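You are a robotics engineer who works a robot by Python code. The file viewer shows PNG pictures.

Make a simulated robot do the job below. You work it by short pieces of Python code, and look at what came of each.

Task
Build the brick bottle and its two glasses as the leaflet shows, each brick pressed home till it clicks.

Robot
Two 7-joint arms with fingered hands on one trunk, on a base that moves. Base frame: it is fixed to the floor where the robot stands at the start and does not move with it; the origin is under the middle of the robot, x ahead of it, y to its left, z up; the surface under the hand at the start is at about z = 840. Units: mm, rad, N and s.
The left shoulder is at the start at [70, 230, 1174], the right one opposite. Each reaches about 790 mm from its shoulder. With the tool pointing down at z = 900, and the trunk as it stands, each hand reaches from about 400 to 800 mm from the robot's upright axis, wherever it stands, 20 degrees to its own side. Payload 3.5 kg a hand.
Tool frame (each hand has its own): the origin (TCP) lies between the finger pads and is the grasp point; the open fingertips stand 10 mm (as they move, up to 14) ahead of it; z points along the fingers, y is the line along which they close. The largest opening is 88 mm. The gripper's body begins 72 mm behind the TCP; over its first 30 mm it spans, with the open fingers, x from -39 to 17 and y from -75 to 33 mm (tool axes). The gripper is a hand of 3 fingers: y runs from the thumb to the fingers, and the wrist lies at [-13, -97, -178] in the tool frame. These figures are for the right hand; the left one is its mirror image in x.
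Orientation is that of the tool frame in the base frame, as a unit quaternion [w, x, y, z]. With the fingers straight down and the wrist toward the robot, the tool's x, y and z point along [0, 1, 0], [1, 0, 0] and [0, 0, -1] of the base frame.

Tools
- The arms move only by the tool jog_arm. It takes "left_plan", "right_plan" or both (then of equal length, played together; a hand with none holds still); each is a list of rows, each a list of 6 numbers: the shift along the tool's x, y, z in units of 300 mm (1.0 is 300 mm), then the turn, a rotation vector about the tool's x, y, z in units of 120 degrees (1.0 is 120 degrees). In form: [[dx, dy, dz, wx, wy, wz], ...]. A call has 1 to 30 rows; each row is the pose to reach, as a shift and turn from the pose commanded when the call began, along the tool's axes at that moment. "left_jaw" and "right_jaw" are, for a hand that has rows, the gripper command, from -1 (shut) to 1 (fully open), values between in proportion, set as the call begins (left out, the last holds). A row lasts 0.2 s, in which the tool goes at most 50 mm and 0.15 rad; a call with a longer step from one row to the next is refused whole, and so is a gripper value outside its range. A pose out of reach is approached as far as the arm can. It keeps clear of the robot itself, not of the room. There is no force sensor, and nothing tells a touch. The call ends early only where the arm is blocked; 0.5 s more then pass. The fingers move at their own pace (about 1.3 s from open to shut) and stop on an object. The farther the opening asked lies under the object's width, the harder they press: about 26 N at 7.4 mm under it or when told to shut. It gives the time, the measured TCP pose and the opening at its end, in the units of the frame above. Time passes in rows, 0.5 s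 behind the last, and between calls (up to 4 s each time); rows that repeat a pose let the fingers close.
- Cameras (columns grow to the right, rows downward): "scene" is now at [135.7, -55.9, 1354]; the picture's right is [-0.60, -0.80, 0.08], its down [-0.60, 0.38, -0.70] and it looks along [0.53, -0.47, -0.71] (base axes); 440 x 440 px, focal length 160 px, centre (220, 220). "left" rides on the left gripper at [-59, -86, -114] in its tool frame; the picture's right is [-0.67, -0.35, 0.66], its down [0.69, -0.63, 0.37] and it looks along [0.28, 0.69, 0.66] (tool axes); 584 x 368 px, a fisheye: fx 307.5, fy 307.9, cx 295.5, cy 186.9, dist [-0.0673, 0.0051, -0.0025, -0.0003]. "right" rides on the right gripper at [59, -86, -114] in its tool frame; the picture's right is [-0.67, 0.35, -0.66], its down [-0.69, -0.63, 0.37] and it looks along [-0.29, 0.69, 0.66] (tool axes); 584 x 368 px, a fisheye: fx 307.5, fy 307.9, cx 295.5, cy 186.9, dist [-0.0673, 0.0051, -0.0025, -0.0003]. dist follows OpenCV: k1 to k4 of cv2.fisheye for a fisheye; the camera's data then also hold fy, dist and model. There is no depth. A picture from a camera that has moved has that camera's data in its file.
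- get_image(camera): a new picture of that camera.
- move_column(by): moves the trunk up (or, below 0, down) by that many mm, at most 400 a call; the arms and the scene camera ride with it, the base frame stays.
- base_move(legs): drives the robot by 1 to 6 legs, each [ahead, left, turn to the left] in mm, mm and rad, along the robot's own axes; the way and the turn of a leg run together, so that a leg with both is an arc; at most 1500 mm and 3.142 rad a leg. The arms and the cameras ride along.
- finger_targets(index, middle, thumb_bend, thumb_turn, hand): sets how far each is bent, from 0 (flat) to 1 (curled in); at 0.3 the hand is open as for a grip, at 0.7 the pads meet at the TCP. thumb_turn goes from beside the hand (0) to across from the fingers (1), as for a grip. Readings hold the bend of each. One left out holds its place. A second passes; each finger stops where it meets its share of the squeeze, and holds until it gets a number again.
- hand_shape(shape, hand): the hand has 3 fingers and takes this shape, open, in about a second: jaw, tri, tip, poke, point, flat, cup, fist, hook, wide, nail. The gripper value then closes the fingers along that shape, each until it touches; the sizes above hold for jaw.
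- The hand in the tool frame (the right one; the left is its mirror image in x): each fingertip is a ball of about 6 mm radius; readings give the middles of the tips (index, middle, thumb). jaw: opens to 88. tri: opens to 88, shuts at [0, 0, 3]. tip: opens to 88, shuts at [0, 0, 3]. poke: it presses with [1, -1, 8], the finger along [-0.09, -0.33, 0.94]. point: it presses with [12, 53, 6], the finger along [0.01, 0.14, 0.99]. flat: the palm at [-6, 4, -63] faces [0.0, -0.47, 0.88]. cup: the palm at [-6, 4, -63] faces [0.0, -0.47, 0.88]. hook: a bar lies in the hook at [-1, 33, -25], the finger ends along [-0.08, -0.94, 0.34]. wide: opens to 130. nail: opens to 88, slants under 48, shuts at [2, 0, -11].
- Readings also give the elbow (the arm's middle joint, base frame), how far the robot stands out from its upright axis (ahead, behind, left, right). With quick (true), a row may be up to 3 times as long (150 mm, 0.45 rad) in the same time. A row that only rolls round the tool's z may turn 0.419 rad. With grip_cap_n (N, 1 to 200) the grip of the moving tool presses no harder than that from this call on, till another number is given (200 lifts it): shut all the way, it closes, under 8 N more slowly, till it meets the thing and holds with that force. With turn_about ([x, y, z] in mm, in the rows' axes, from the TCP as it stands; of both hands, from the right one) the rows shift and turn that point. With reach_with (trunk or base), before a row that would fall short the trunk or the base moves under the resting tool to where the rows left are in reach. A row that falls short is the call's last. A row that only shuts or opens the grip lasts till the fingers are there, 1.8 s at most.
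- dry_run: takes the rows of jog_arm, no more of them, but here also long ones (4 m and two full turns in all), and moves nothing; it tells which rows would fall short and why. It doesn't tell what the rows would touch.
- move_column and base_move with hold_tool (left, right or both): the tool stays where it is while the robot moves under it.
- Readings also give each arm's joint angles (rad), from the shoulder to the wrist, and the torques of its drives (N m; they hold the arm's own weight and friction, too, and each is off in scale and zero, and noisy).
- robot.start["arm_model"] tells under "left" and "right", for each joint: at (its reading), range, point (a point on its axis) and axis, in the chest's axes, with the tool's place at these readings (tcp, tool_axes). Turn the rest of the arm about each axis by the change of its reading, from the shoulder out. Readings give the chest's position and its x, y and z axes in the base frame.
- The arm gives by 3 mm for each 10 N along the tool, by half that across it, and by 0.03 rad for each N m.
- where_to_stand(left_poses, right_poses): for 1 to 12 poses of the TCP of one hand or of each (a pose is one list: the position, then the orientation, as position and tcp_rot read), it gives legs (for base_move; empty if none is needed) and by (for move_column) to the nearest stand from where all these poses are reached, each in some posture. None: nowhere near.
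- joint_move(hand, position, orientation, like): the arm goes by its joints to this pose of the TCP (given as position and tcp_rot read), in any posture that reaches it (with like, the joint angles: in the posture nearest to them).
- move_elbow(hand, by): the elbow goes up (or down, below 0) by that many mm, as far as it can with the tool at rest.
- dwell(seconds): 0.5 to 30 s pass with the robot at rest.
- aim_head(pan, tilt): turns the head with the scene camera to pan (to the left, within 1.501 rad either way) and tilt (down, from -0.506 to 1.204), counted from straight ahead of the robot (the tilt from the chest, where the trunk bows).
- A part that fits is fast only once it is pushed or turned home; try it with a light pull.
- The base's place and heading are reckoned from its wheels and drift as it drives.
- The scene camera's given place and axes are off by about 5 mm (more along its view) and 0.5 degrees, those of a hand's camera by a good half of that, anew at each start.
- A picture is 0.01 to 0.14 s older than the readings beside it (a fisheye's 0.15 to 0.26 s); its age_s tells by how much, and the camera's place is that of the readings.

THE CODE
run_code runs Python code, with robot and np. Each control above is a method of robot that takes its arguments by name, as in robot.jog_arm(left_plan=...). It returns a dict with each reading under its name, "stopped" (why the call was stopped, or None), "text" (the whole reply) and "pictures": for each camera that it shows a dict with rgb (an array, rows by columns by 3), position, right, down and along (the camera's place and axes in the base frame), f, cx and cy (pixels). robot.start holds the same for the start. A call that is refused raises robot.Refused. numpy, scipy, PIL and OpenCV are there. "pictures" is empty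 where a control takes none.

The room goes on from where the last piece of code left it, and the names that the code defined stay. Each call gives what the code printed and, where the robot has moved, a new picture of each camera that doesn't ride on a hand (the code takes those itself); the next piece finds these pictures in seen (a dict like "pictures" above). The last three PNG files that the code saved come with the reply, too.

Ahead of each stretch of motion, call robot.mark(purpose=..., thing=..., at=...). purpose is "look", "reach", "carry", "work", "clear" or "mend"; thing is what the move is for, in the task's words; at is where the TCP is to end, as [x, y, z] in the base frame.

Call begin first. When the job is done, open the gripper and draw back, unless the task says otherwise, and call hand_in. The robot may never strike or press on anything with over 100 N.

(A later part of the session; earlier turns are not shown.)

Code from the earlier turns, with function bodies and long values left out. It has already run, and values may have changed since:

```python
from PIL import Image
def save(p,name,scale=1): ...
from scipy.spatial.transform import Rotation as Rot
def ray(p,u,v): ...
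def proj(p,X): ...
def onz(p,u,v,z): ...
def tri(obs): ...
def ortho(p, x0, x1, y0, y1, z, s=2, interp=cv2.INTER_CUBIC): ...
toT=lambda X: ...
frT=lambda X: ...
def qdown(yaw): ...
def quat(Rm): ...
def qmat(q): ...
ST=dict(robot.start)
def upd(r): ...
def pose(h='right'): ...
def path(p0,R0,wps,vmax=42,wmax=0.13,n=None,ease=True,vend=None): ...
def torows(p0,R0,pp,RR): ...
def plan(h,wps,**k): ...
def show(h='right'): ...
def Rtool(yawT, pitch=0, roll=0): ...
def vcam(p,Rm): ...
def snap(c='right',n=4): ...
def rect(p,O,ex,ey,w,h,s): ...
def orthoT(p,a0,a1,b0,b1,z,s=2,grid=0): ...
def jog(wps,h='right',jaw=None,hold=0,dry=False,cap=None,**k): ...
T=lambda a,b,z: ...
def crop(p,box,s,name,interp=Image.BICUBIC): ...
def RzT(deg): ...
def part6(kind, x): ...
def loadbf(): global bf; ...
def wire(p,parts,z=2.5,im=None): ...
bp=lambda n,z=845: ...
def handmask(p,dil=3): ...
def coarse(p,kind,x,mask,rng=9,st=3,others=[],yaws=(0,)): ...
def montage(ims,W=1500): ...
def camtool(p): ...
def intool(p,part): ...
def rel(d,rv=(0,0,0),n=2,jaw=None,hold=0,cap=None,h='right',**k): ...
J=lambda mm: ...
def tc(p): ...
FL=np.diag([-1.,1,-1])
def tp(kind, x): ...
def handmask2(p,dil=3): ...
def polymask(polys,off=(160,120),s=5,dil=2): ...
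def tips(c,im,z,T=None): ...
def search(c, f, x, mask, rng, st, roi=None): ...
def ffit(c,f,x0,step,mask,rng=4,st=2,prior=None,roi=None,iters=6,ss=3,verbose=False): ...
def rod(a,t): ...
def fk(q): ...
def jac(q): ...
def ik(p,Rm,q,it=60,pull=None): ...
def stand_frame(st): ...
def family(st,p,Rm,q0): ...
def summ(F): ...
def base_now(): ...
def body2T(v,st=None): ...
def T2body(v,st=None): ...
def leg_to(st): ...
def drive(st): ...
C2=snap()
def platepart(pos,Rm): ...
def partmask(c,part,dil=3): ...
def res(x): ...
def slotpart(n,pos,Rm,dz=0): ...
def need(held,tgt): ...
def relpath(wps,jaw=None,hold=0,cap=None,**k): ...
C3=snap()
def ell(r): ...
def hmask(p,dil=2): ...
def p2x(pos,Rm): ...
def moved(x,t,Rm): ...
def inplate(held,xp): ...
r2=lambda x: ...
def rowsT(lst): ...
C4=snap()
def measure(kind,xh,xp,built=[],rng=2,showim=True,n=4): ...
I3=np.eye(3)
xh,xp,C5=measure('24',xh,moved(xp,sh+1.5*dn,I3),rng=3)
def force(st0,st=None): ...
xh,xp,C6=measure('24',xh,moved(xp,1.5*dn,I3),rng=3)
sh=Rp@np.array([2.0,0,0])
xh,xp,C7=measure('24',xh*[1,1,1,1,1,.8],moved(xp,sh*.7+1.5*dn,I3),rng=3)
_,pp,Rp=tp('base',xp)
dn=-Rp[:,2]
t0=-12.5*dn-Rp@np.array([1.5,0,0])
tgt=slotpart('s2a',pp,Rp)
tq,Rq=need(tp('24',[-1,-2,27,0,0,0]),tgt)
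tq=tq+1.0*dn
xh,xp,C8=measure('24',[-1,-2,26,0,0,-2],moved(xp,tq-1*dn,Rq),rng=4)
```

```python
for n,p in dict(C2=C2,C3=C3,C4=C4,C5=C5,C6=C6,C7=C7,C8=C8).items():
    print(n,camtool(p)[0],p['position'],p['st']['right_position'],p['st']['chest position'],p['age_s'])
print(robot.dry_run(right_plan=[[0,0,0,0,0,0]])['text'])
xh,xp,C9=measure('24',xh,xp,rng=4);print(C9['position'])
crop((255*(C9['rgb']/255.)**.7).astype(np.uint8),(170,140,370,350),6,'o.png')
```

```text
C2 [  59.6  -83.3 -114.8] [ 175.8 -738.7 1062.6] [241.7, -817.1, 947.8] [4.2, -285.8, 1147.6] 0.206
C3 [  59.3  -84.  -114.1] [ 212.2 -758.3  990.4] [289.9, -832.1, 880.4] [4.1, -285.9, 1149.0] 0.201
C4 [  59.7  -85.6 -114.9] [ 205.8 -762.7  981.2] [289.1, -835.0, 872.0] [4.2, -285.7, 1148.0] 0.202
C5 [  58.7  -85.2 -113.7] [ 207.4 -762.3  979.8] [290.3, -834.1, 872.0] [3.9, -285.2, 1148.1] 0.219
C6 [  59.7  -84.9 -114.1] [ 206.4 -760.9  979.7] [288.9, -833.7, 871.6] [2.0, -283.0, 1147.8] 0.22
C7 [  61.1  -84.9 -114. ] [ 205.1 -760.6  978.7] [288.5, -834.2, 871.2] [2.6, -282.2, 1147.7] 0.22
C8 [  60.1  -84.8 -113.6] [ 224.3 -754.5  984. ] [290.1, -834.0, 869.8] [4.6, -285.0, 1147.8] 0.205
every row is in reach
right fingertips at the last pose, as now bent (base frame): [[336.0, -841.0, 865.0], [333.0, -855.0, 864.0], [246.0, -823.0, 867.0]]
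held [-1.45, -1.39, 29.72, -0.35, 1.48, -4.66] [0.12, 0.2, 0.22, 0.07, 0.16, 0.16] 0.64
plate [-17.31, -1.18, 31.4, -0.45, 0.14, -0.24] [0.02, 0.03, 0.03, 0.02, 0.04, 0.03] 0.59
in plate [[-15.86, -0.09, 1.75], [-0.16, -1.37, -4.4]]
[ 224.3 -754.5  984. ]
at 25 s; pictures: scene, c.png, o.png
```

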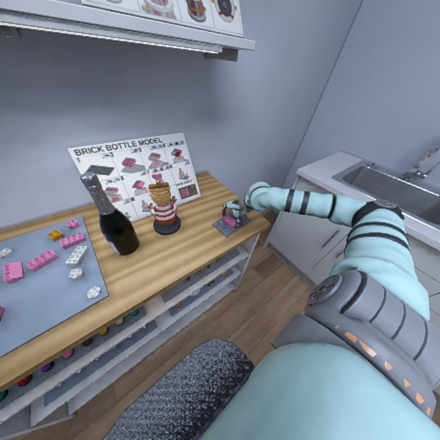

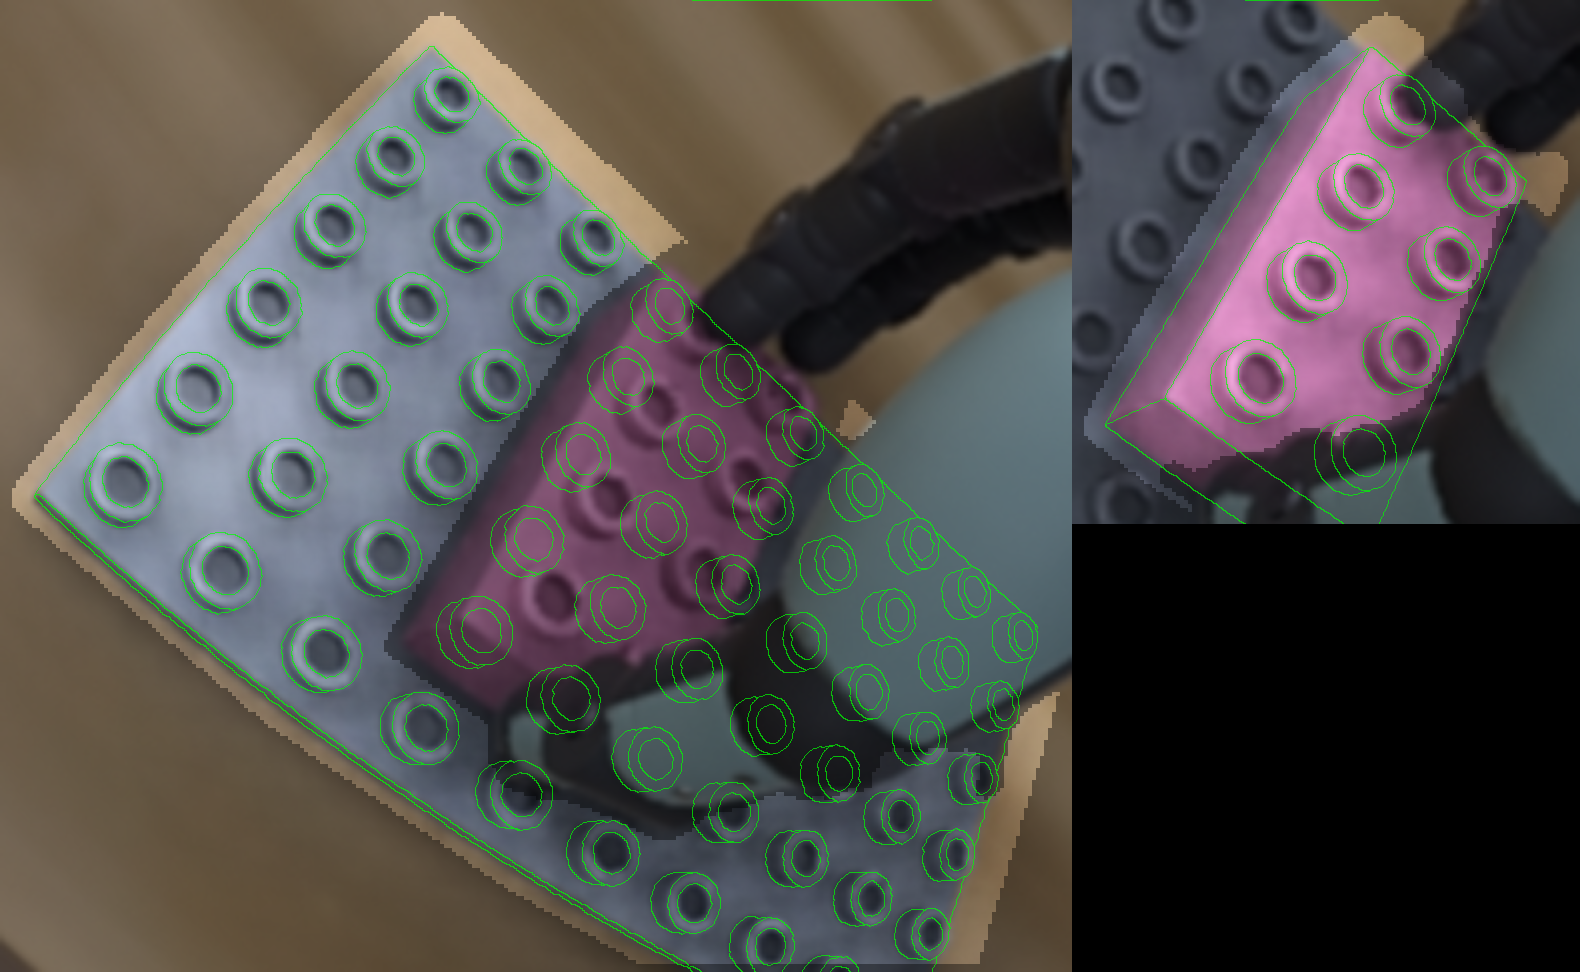

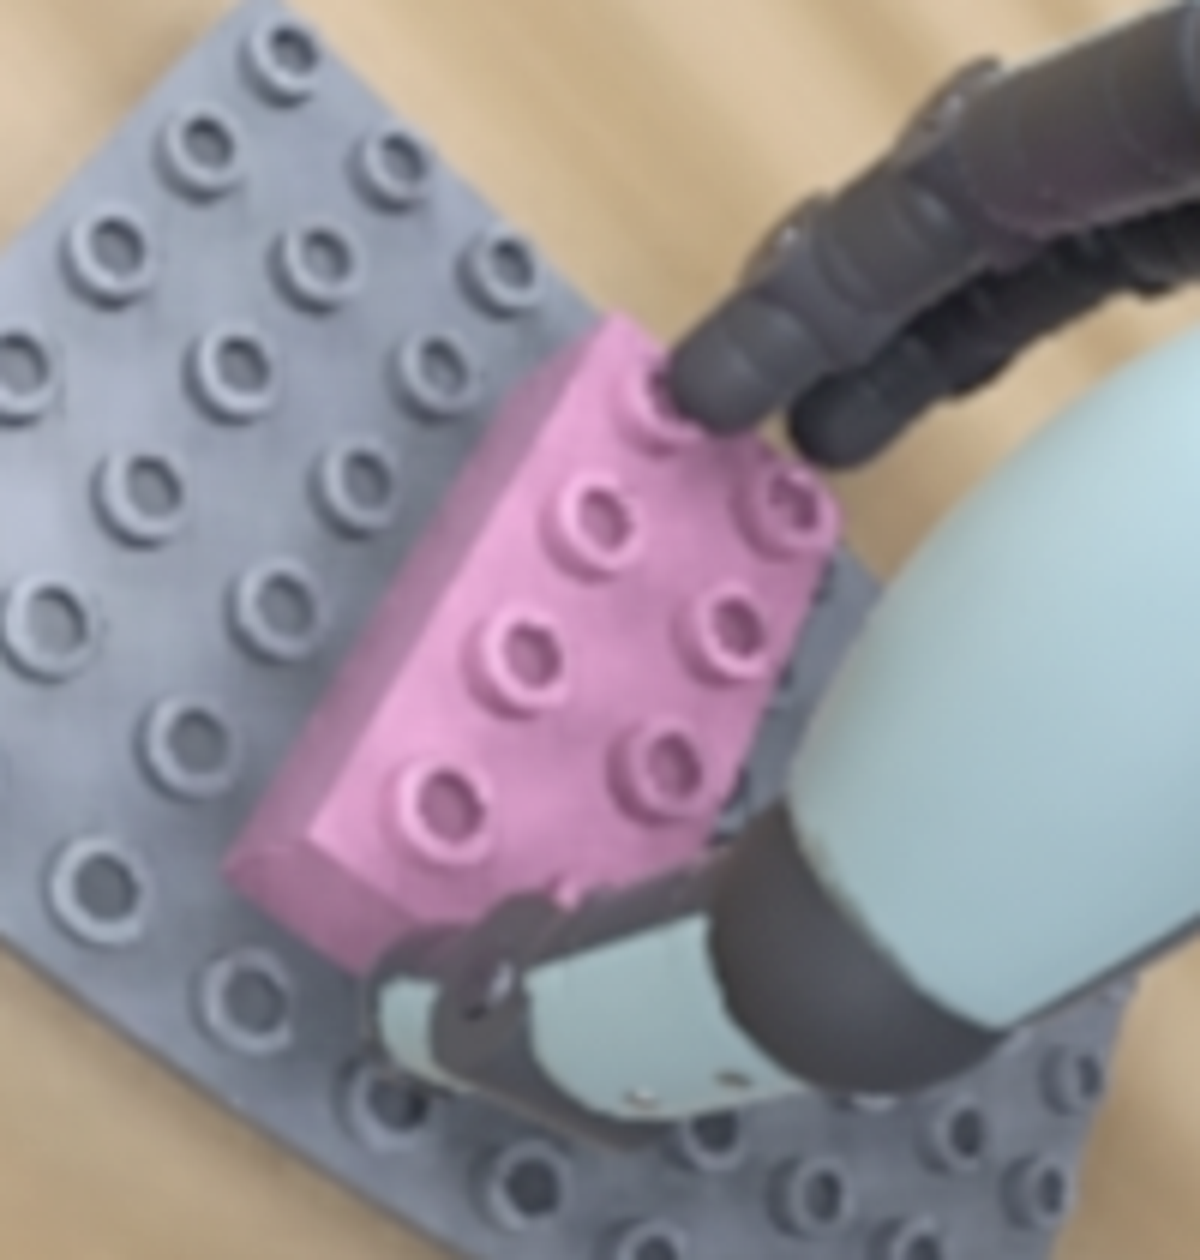

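```python
upd(robot.dwell(seconds=0.5));show();print(ST['right_fingertips'])
xh,xp,C9=measure('24',xh-[0,0,3,0,0,0],xp-[0,0,3,0,0,0],rng=6);print(C9['position'])
c=tc(C9);im=tips(c,wire(c,[tp('24',xh)],6),6);im=(255*(im/255.)**.7).astype(np.uint8)
Image.fromarray(im[140*6:350*6,170*6:370*6]).save('o.png')
```

```text
right t=25.3 pos [ 289.7 -833.2  869.4] T [ 554.3 -686.2  869.4] yawT 4.9 z-axis [   -7.     2. -1000.] open 77.0 q [0.281, 1.501, -0.379, 1.913, 1.347, -0.904, 0.761] base [-5.2, -281.5, -0.347]
[[4.6, 45.8, 1.7], [-9.3, 45.5, 2.5], [0.3, -45.6, 2.5]]
held [-0.64, -2.43, 23.31, -0.13, 0.61, -4.49] [0.09, 0.15, 0.16, 0.06, 0.12, 0.13] 0.54
plate [-16.69, -2.03, 25.32, -0.2, -0.65, -0.35] [0.01, 0.02, 0.03, 0.01, 0.04, 0.03] 0.58
in plate [[-16.04, -0.32, 2.11], [-0.09, -1.27, -4.14]]
[ 224.9 -755.1  984.5]
at 25 s; pictures: scene, c.png, o.png
```

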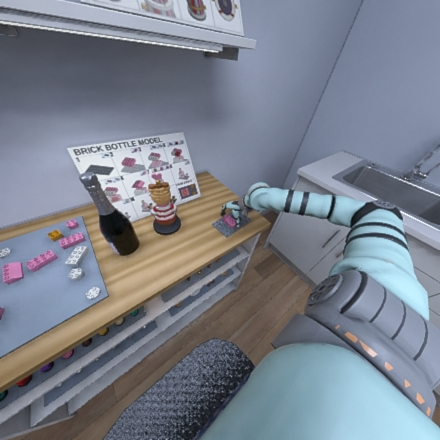

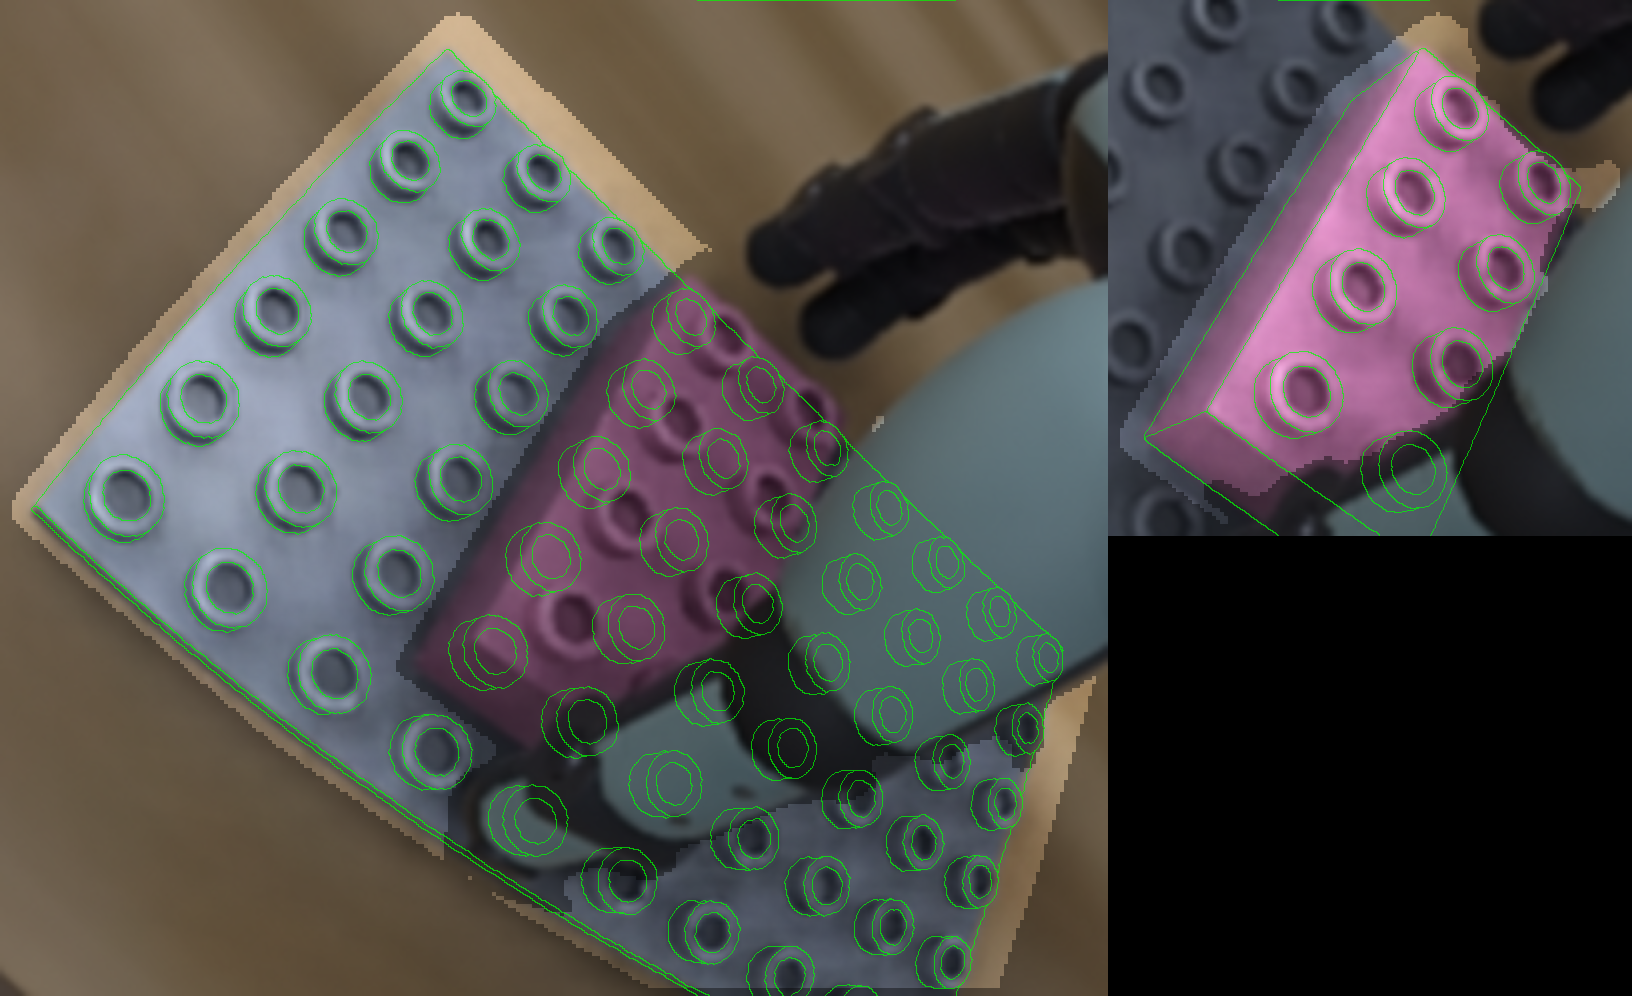

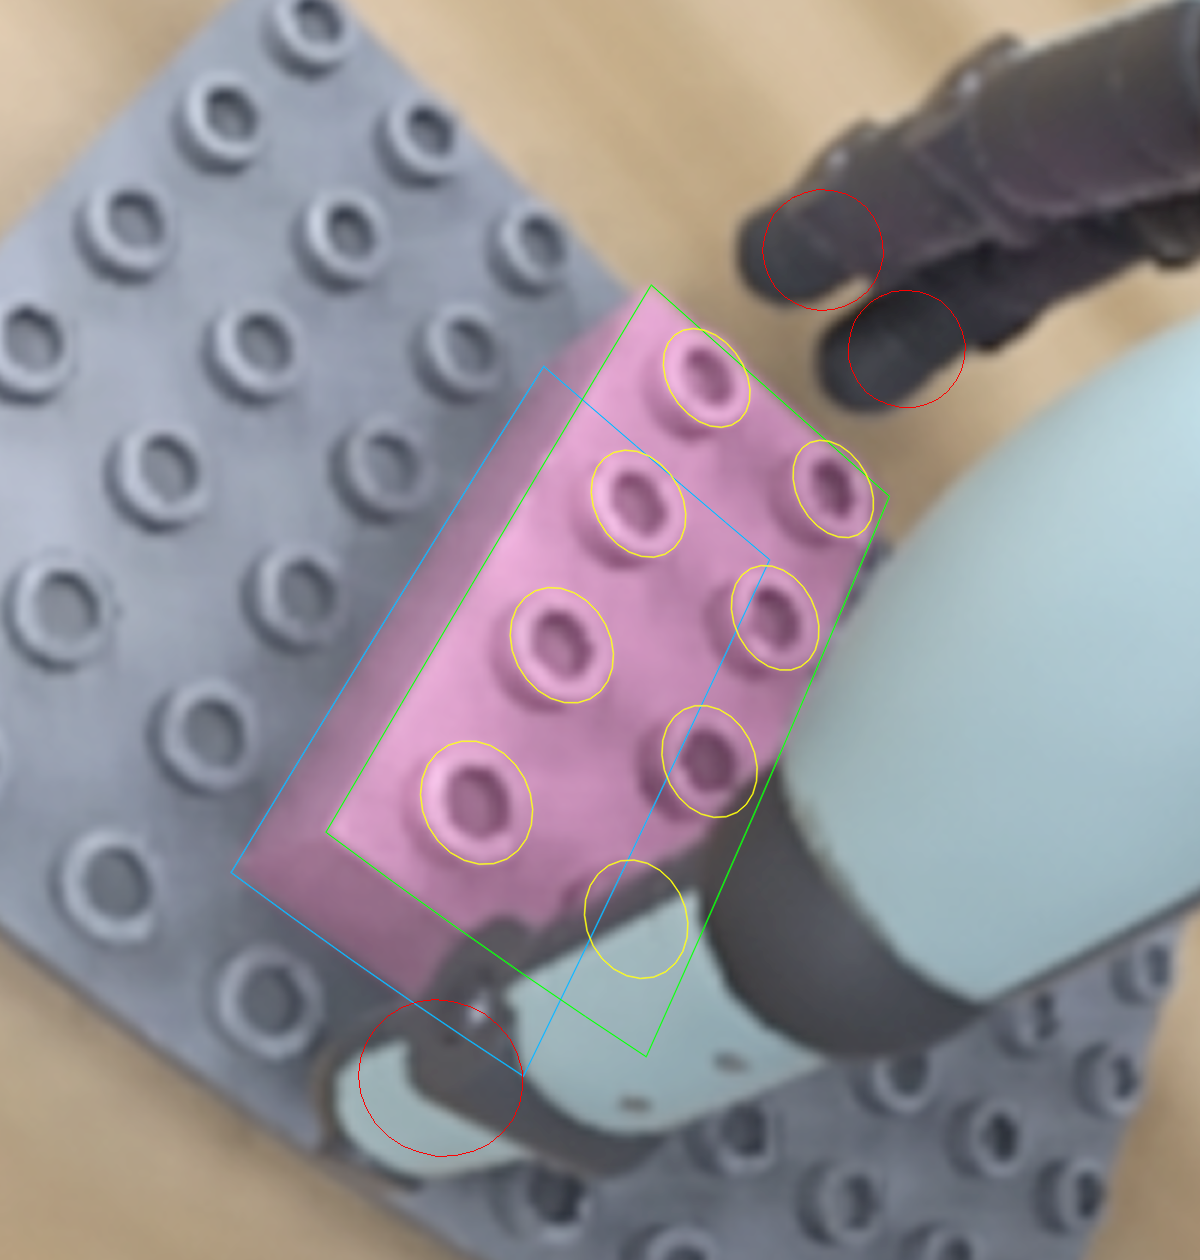

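```python
tq,Rq=need(tp('24',[0,-2,16.5,0,0,0]),tp('24',xh));print(tq,np.degrees(Rot.from_matrix(Rq).as_rotvec()))
relpath([(tq,Rq)],n=2)
rel([0,0,0],n=1,jaw=-1,cap=12);show();print(ST['right_fingertips'],ST['right_bend'])
xp=moved(xp,tq,Rq);_,pp,Rp=tp('base',xp);st0=dict(ST)
ta,Ra=need(tp('24',[0,-2,16.5,0,0,0]),slotpart('s2a',pp,Rp,dz=7))
upd(robot.jog_arm(right_plan=rowsT([(ta*.5,I3),(ta,Ra),(ta,Ra)])));show();print(ST['right_fingertips'],ST['right_bend'],force(st0))
xh,xp,C10=measure('24',[0,-2,17.5,0,0,0],moved(xp,ta,Ra),rng=4)
c=tc(C10);im=tips(c,wire(c,[tp('24',xh)],6),6);im=(255*(im/255.)**.7).astype(np.uint8)
Image.fromarray(im[140*6:350*6,170*6:370*6]).save('o.png')
```

```text
[ 0.7 -0.3  6.9] [ 0.6 -4.5 -0.1]
right t=27.6 pos [ 289.7 -832.6  862. ] T [ 554.1 -685.7  862. ] yawT 5.2 z-axis [ -43.  -69. -997.] open 58.1 q [0.314, 1.471, -0.414, 1.941, 1.251, -0.993, 0.834] base [-5.2, -281.5, -0.347]
[[4.5, 35.5, 3.4], [-8.9, 35.3, 2.6], [0.3, -35.0, 2.6]] [0.43, 0.42, 0.45, 0.99]
right t=28.4 pos [ 288.  -834.   868.6] T [ 552.9 -687.6  868.6] yawT 5.2 z-axis [   -3.   -10. -1000.] open 58.2 q [0.269, 1.501, -0.379, 1.92, 1.316, -0.892, 0.77] base [-5.2, -281.4, -0.347]
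[[4.5, 35.5, 3.4], [-8.9, 35.3, 2.6], [-0.4, -34.6, 3.6]] [0.43, 0.43, 0.45, 0.99] [-0.5 -0.3  0. ]
held [-1.08, -1.49, 16.88, 0.38, -0.01, -1.49] [0.1, 0.19, 0.18, 0.07, 0.14, 0.12] 0.5
plate [-16.85, -1.27, 19.6, 0.25, -1.34, 2.94] [0.01, 0.02, 0.03, 0.01, 0.04, 0.03] 0.57
in plate [[-15.89, -0.23, 1.91], [-0.16, -1.31, -4.44]]
at 28 s; pictures: scene, c.png, o.png
```

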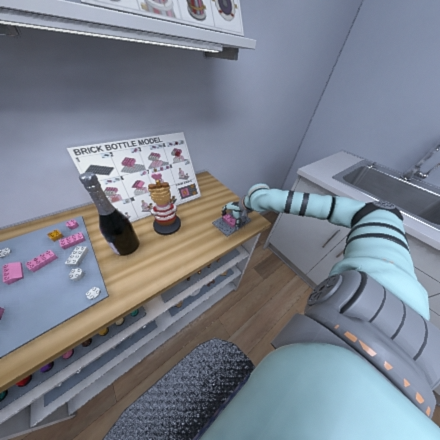

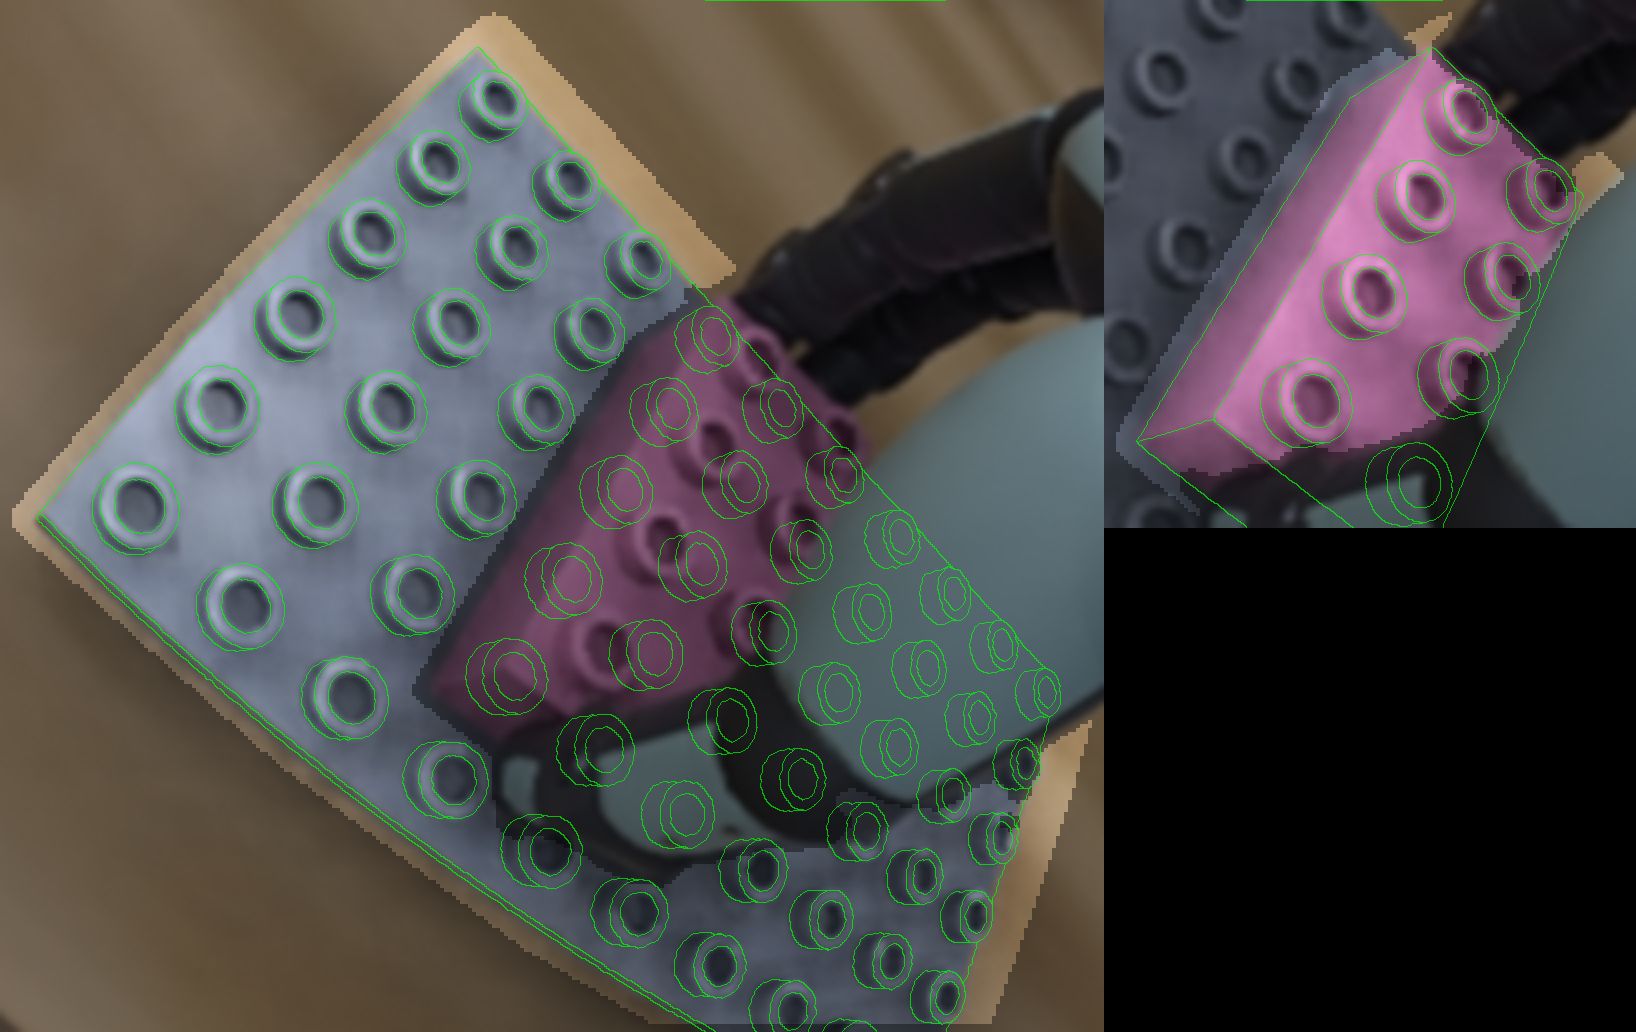

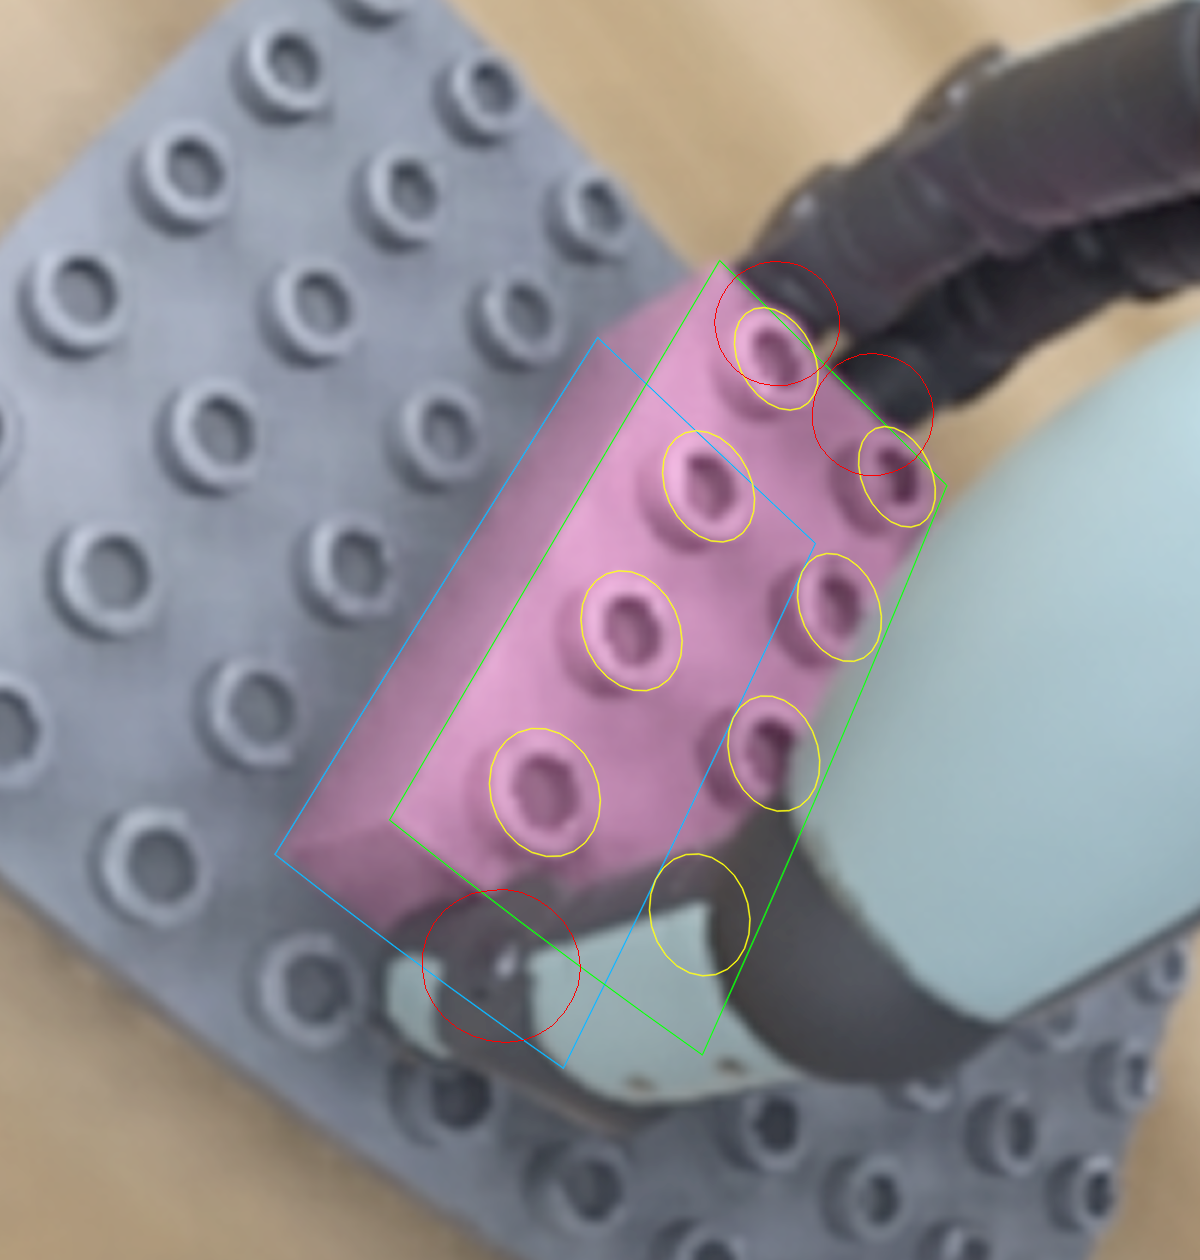

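```python
# back down to where it was gripped (undo the last move)
tb,Rb=-Ra.T@ta,Ra.T
upd(robot.jog_arm(right_plan=rowsT([(tb*.6,Rb),(tb,Rb)])));show()
rel([0,0,0],n=1,jaw=J(74),cap=200)
xp0=moved([-16.69,-2.03,25.32,-0.2,-0.65,-0.35],tq,Rq);_,pp,Rp=tp('base',xp0);print(r2(xp0))
Rup=Rp@FL
def over(pp,Rp,X,Y,Z,yaw=0): return pp+Rp@np.array([X,Y,Z]),Rp@Rot.from_euler('z',yaw,degrees=True).as_matrix()@FL
t1,R1=over(pp,Rp,-16,0,36);t2,R2=over(pp,Rp,-16+6,-14,44)
upd(robot.jog_arm(right_plan=rowsT([(t1,R1),(t2,R2)])))
rel([0,0,0],n=1,jaw=-1,hold=1);show();print(ST['right_fingertips'],ST['right_bend'])
xp=moved(xp0,t2,R2)
xh,xp,C11=measure('24',[6,14,42,0,1.3,-4.4],xp,rng=4)
c=tc(C11);im=tips(c,wire(c,[tp('24',xh)],6),6);im=(255*(im/255.)**.7).astype(np.uint8)
Image.fromarray(im[120*6:330*6,170*6:370*6]).save('o.png')
```

```text
right t=29.2 pos [ 290.5 -832.8  862.5] T [ 554.9 -685.6  862.5] yawT 5.2 z-axis [ -40.  -69. -997.] open 58.2 q [0.311, 1.473, -0.414, 1.939, 1.251, -0.986, 0.834] base [-5.2, -281.5, -0.347]
[-15.85, -1.61, 19.75, -0.04, -1.27, 4.14]
right t=34.8 pos [ 272.9 -835.4  887.4] T [ 539.2 -694.   887.4] yawT 5.1 z-axis [   -2.    -4. -1000.] open 0.0 q [0.185, 1.621, -0.321, 1.97, 1.377, -0.819, 0.763] base [-5.2, -281.5, -0.347]
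[[4.3, 0.8, 3.0], [-9.6, -1.0, 1.8], [-1.9, -1.5, 1.3]] [0.71, 0.72, 0.71, 1.0]
held [4.56, 14.6, 42.78, 0.15, 0.45, -3.54] [0.11, 0.17, 0.19, 0.08, 0.13, 0.23] 0.63
plate [-11.32, 13.96, 43.97, 0.23, -0.22, 0.22] [0.02, 0.03, 0.03, 0.02, 0.05, 0.03] 0.61
in plate [[-15.89, 0.58, 1.13], [0.06, -0.65, -3.76]]
at 35 s; pictures: scene, c.png, o.png
```

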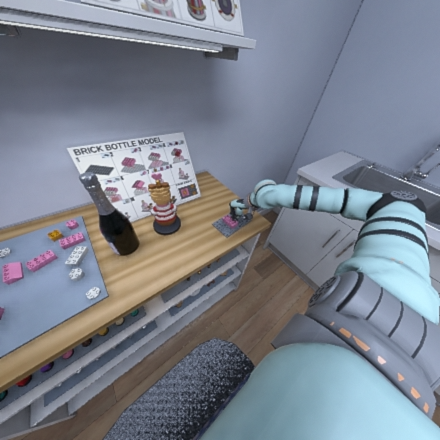

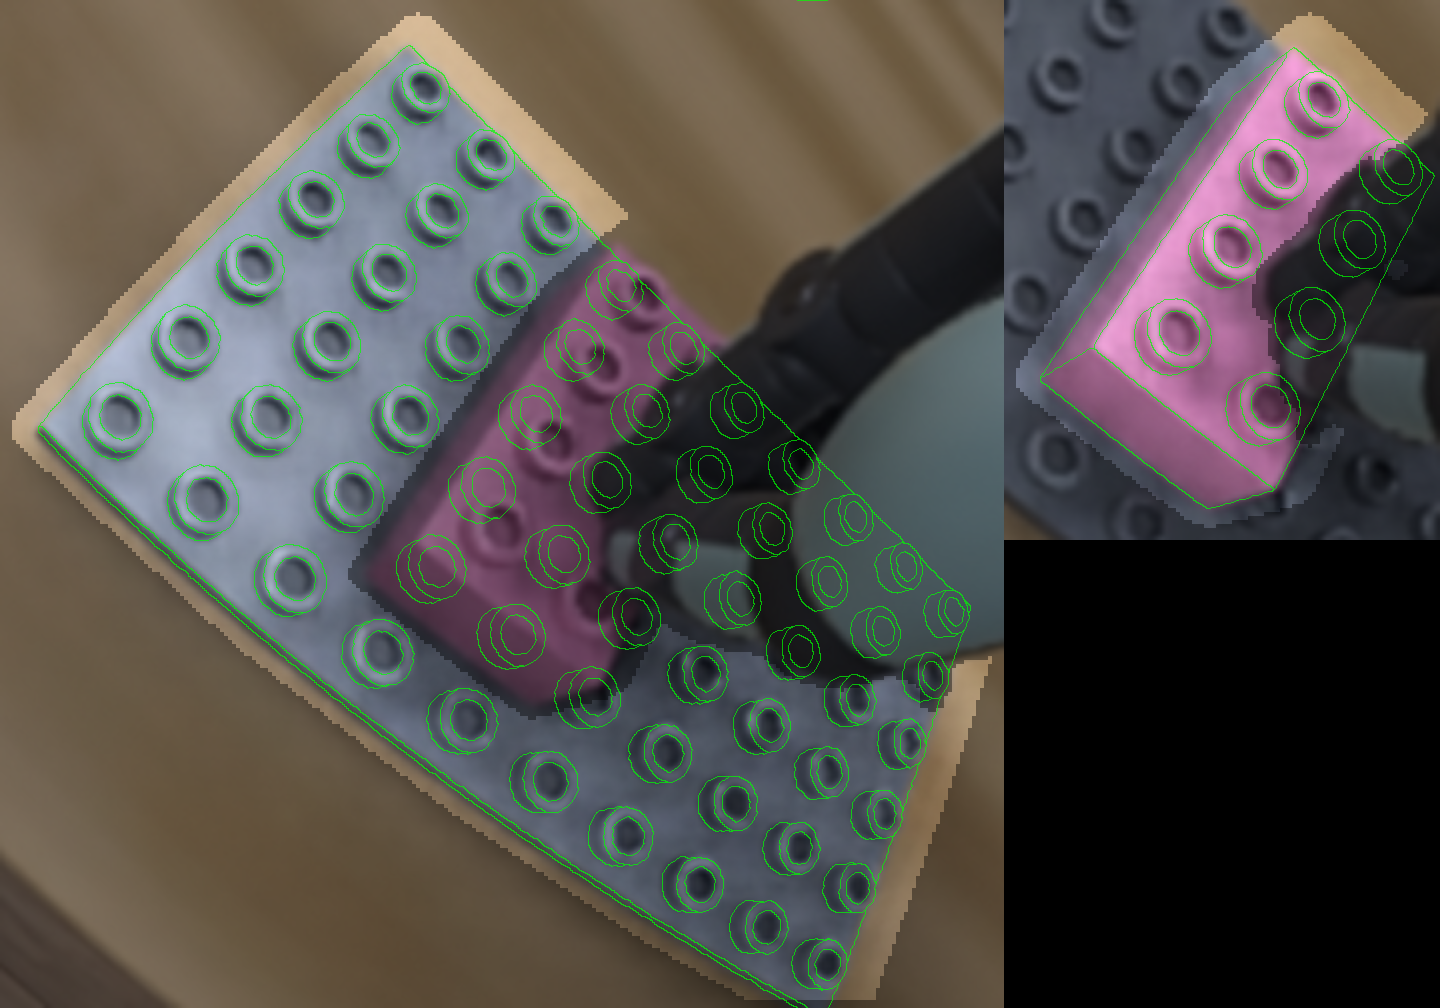

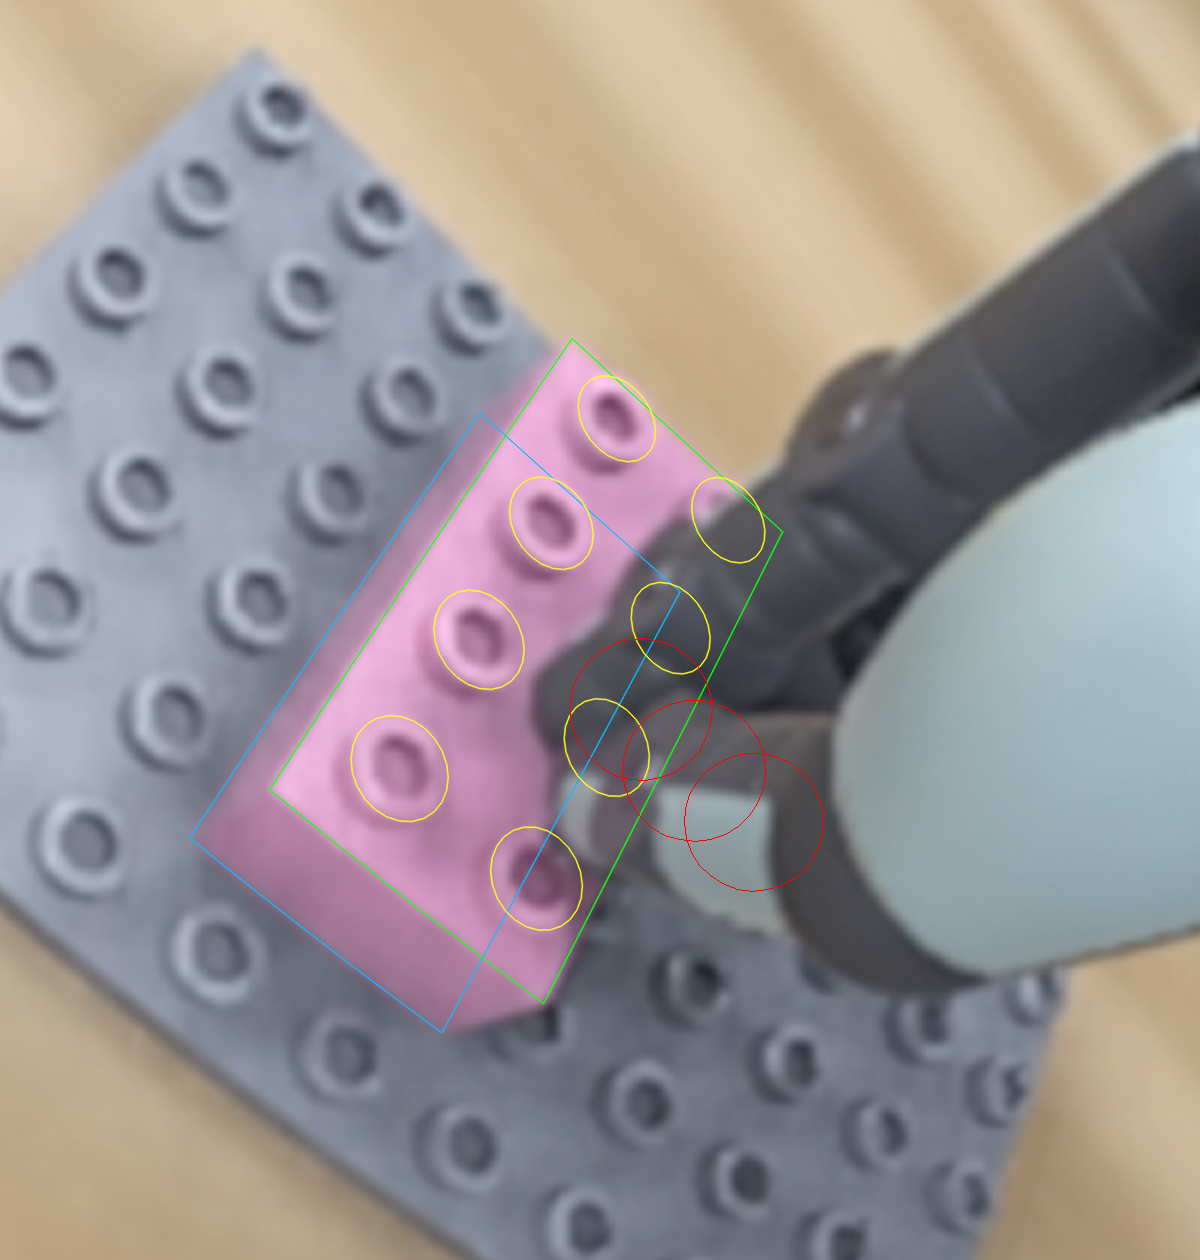

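```python
robot.mark(purpose='work',thing='pink 2x4 brick',at=list(pose()[0]-[0,0,10]))
st0=dict(ST)
dz=np.array([0,0,1.])
upd(robot.jog_arm(right_plan=rowsT([(dz*8,I3),(dz*14,I3),(dz*19,I3),(dz*20,I3)])));show();print(ST['right_fingertips'],force(st0),st0['right_joint torques'],ST['right_joint torques'])
xh,xp,C12=measure('24',xh-[0,0,9,0,0,-1.5],xp-[0,0,10,0,0,0],rng=4)
c=tc(C12);im=tips(c,wire(c,[tp('24',xh)],6),6);im=(255*(im/255.)**.7).astype(np.uint8)
Image.fromarray(im[120*6:330*6,170*6:370*6]).save('o.png')
```

```text
right t=36.1 pos [ 274.9 -836.5  874.9] T [ 541.5 -694.4  874.9] yawT 5.1 z-axis [    2.    -9. -1000.] open 0.0 q [0.19, 1.576, -0.342, 1.95, 1.332, -0.817, 0.759] base [-5.2, -281.5, -0.347]
[[6.5, -0.7, 1.7], [-9.5, -0.8, 2.0], [-0.5, 0.4, 0.7]] [-3.3  2.6 -9.7] [5.25, 8.32, 4.29, 0.15, -0.06, 0.31, 0.07] [0.69, 5.34, 0.04, 1.33, 0.79, -0.64, 0.08]
held [5.56, 14.79, 30.43, 0.12, -1.64, 0.09] [0.1, 0.19, 0.19, 0.09, 0.13, 0.19] 0.59
plate [-10.35, 14.21, 30.95, 0.24, 0.13, 0.32] [0.01, 0.03, 0.03, 0.02, 0.04, 0.03] 0.58
in plate [[-15.91, 0.51, 0.43], [0.13, 1.77, -0.22]]
at 36 s; pictures: scene, c.png, o.png
```

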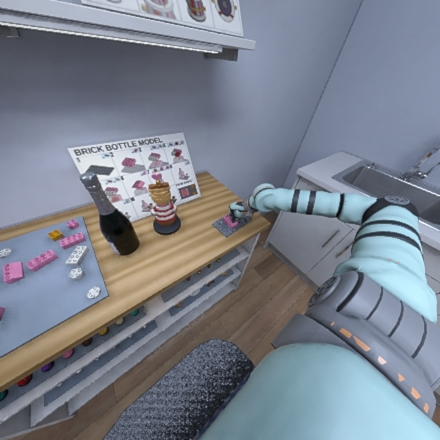

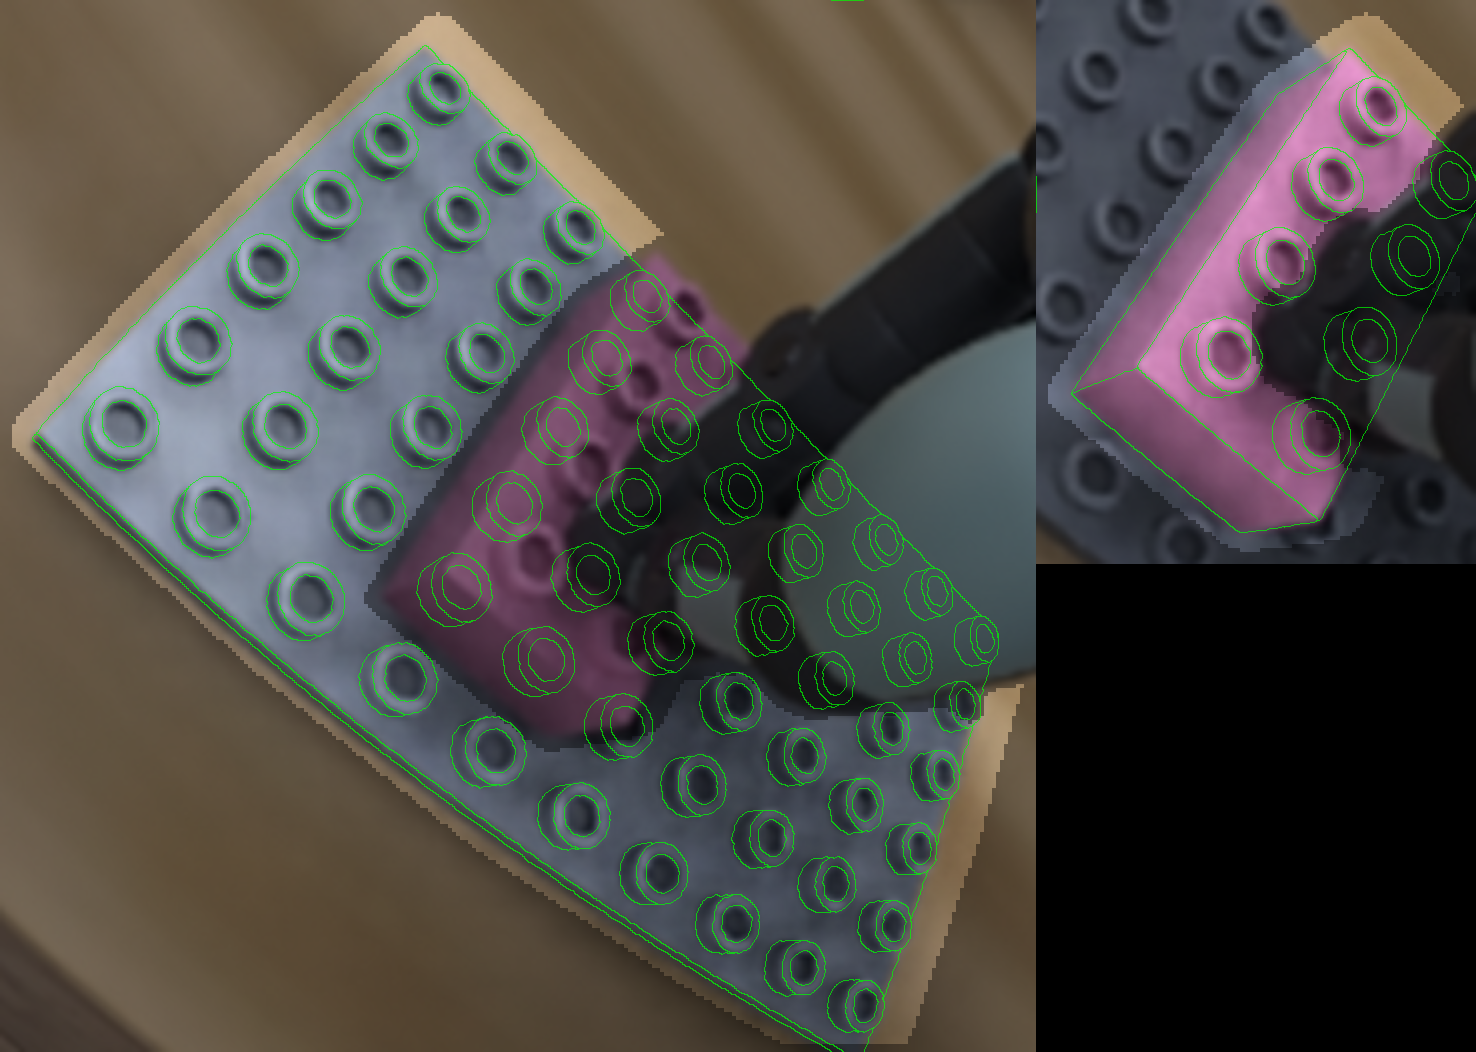

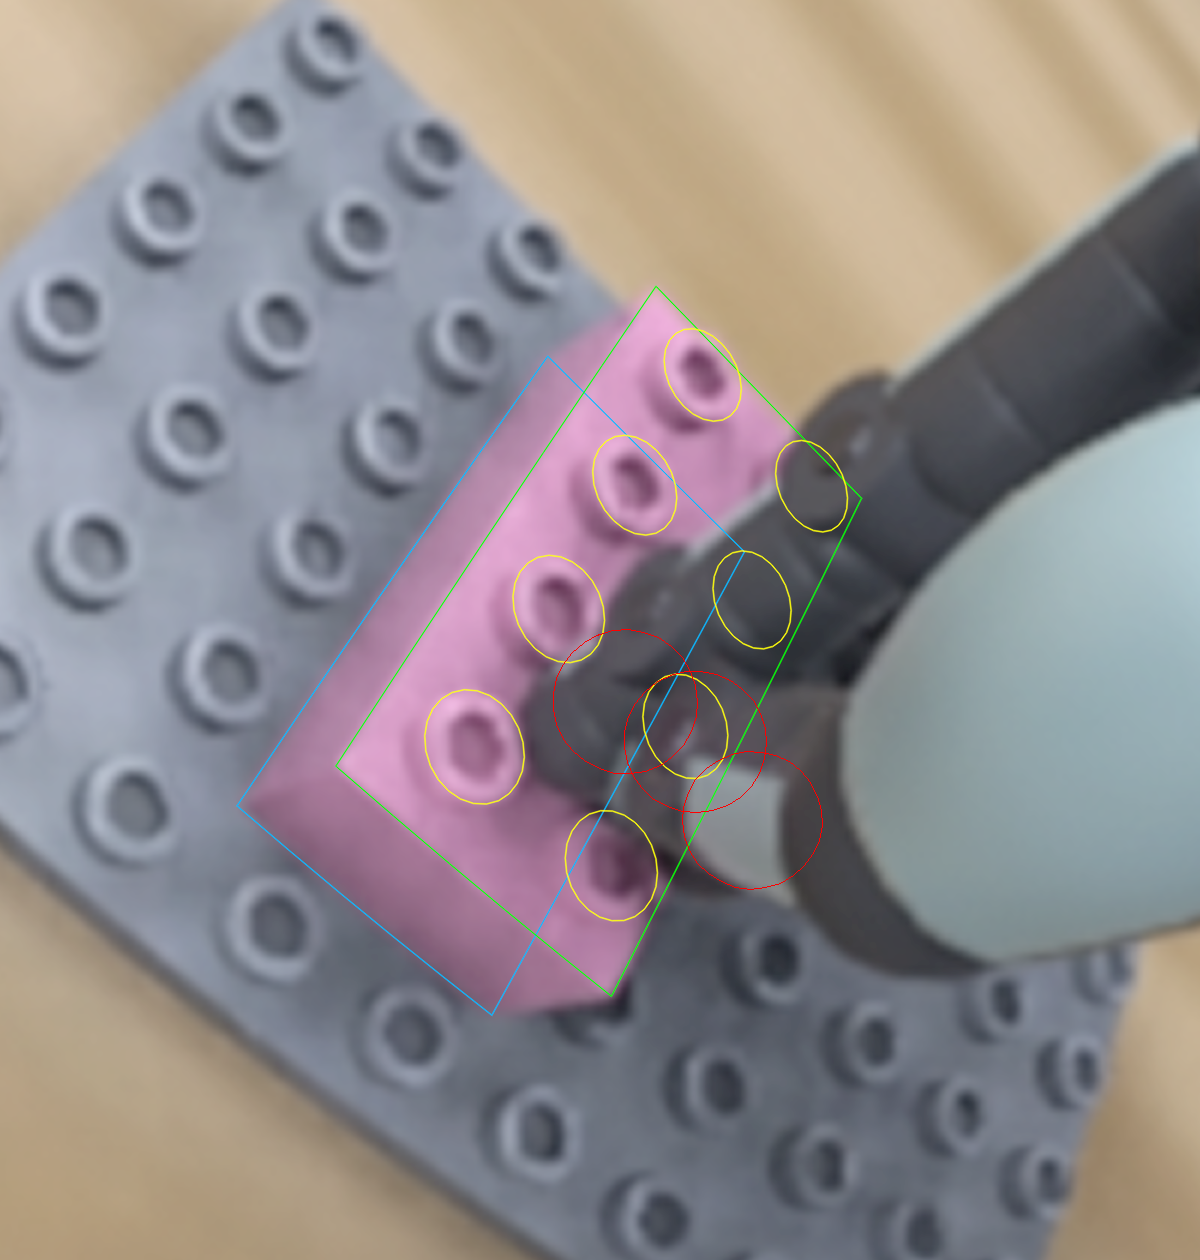

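```python
lat=np.array([5.5,18.8,0])
upd(robot.jog_arm(right_plan=rowsT([(-dz*13,I3),(lat*.6-dz*16,I3),(lat-dz*13,I3),(lat-dz*4,I3),(lat+dz*3,I3),(lat+dz*5,I3),(lat+dz*5,I3)])));show();print(ST['right_fingertips'],force(st0),ST['right_joint torques'])
xh,xp,C13=measure('24',xh-[5.5,18.8,-1,0,-1.6,0],xp-[5.5,18.8,-1,0,0,0],rng=4)
c=tc(C13);im=tips(c,wire(c,[tp('24',xh)],6),6);im=(255*(im/255.)**.7).astype(np.uint8)
Image.fromarray(im[140*6:350*6,170*6:370*6]).save('o.png')
```

```text
right t=38.0 pos [ 293.7 -832.8  877.7] T [ 557.9 -684.5  877.7] yawT 5.2 z-axis [    7.    -9. -1000.] open 0.0 q [0.297, 1.501, -0.386, 1.909, 1.337, -0.897, 0.759] base [-5.2, -281.4, -0.347]
[[3.2, -2.4, 2.0], [-8.5, -0.7, 2.2], [-2.5, 0.2, 0.5]] [  1.8   0.6 -20.5] [-2.56, 3.42, -2.71, -0.79, 0.68, -1.3, 0.06]
held [-2.19, -6.35, 34.08, 0.11, 0.36, -0.37] [0.13, 0.18, 0.21, 0.13, 0.21, 0.22] 0.49
plate [-17.71, -7.1, 33.35, 0.22, 0.35, 0.15] [0.02, 0.03, 0.05, 0.02, 0.06, 0.04] 0.56
in plate [[-15.52, 0.69, -0.77], [0.11, -0.01, -0.53]]
at 38 s; pictures: scene, c.png, o.png
```

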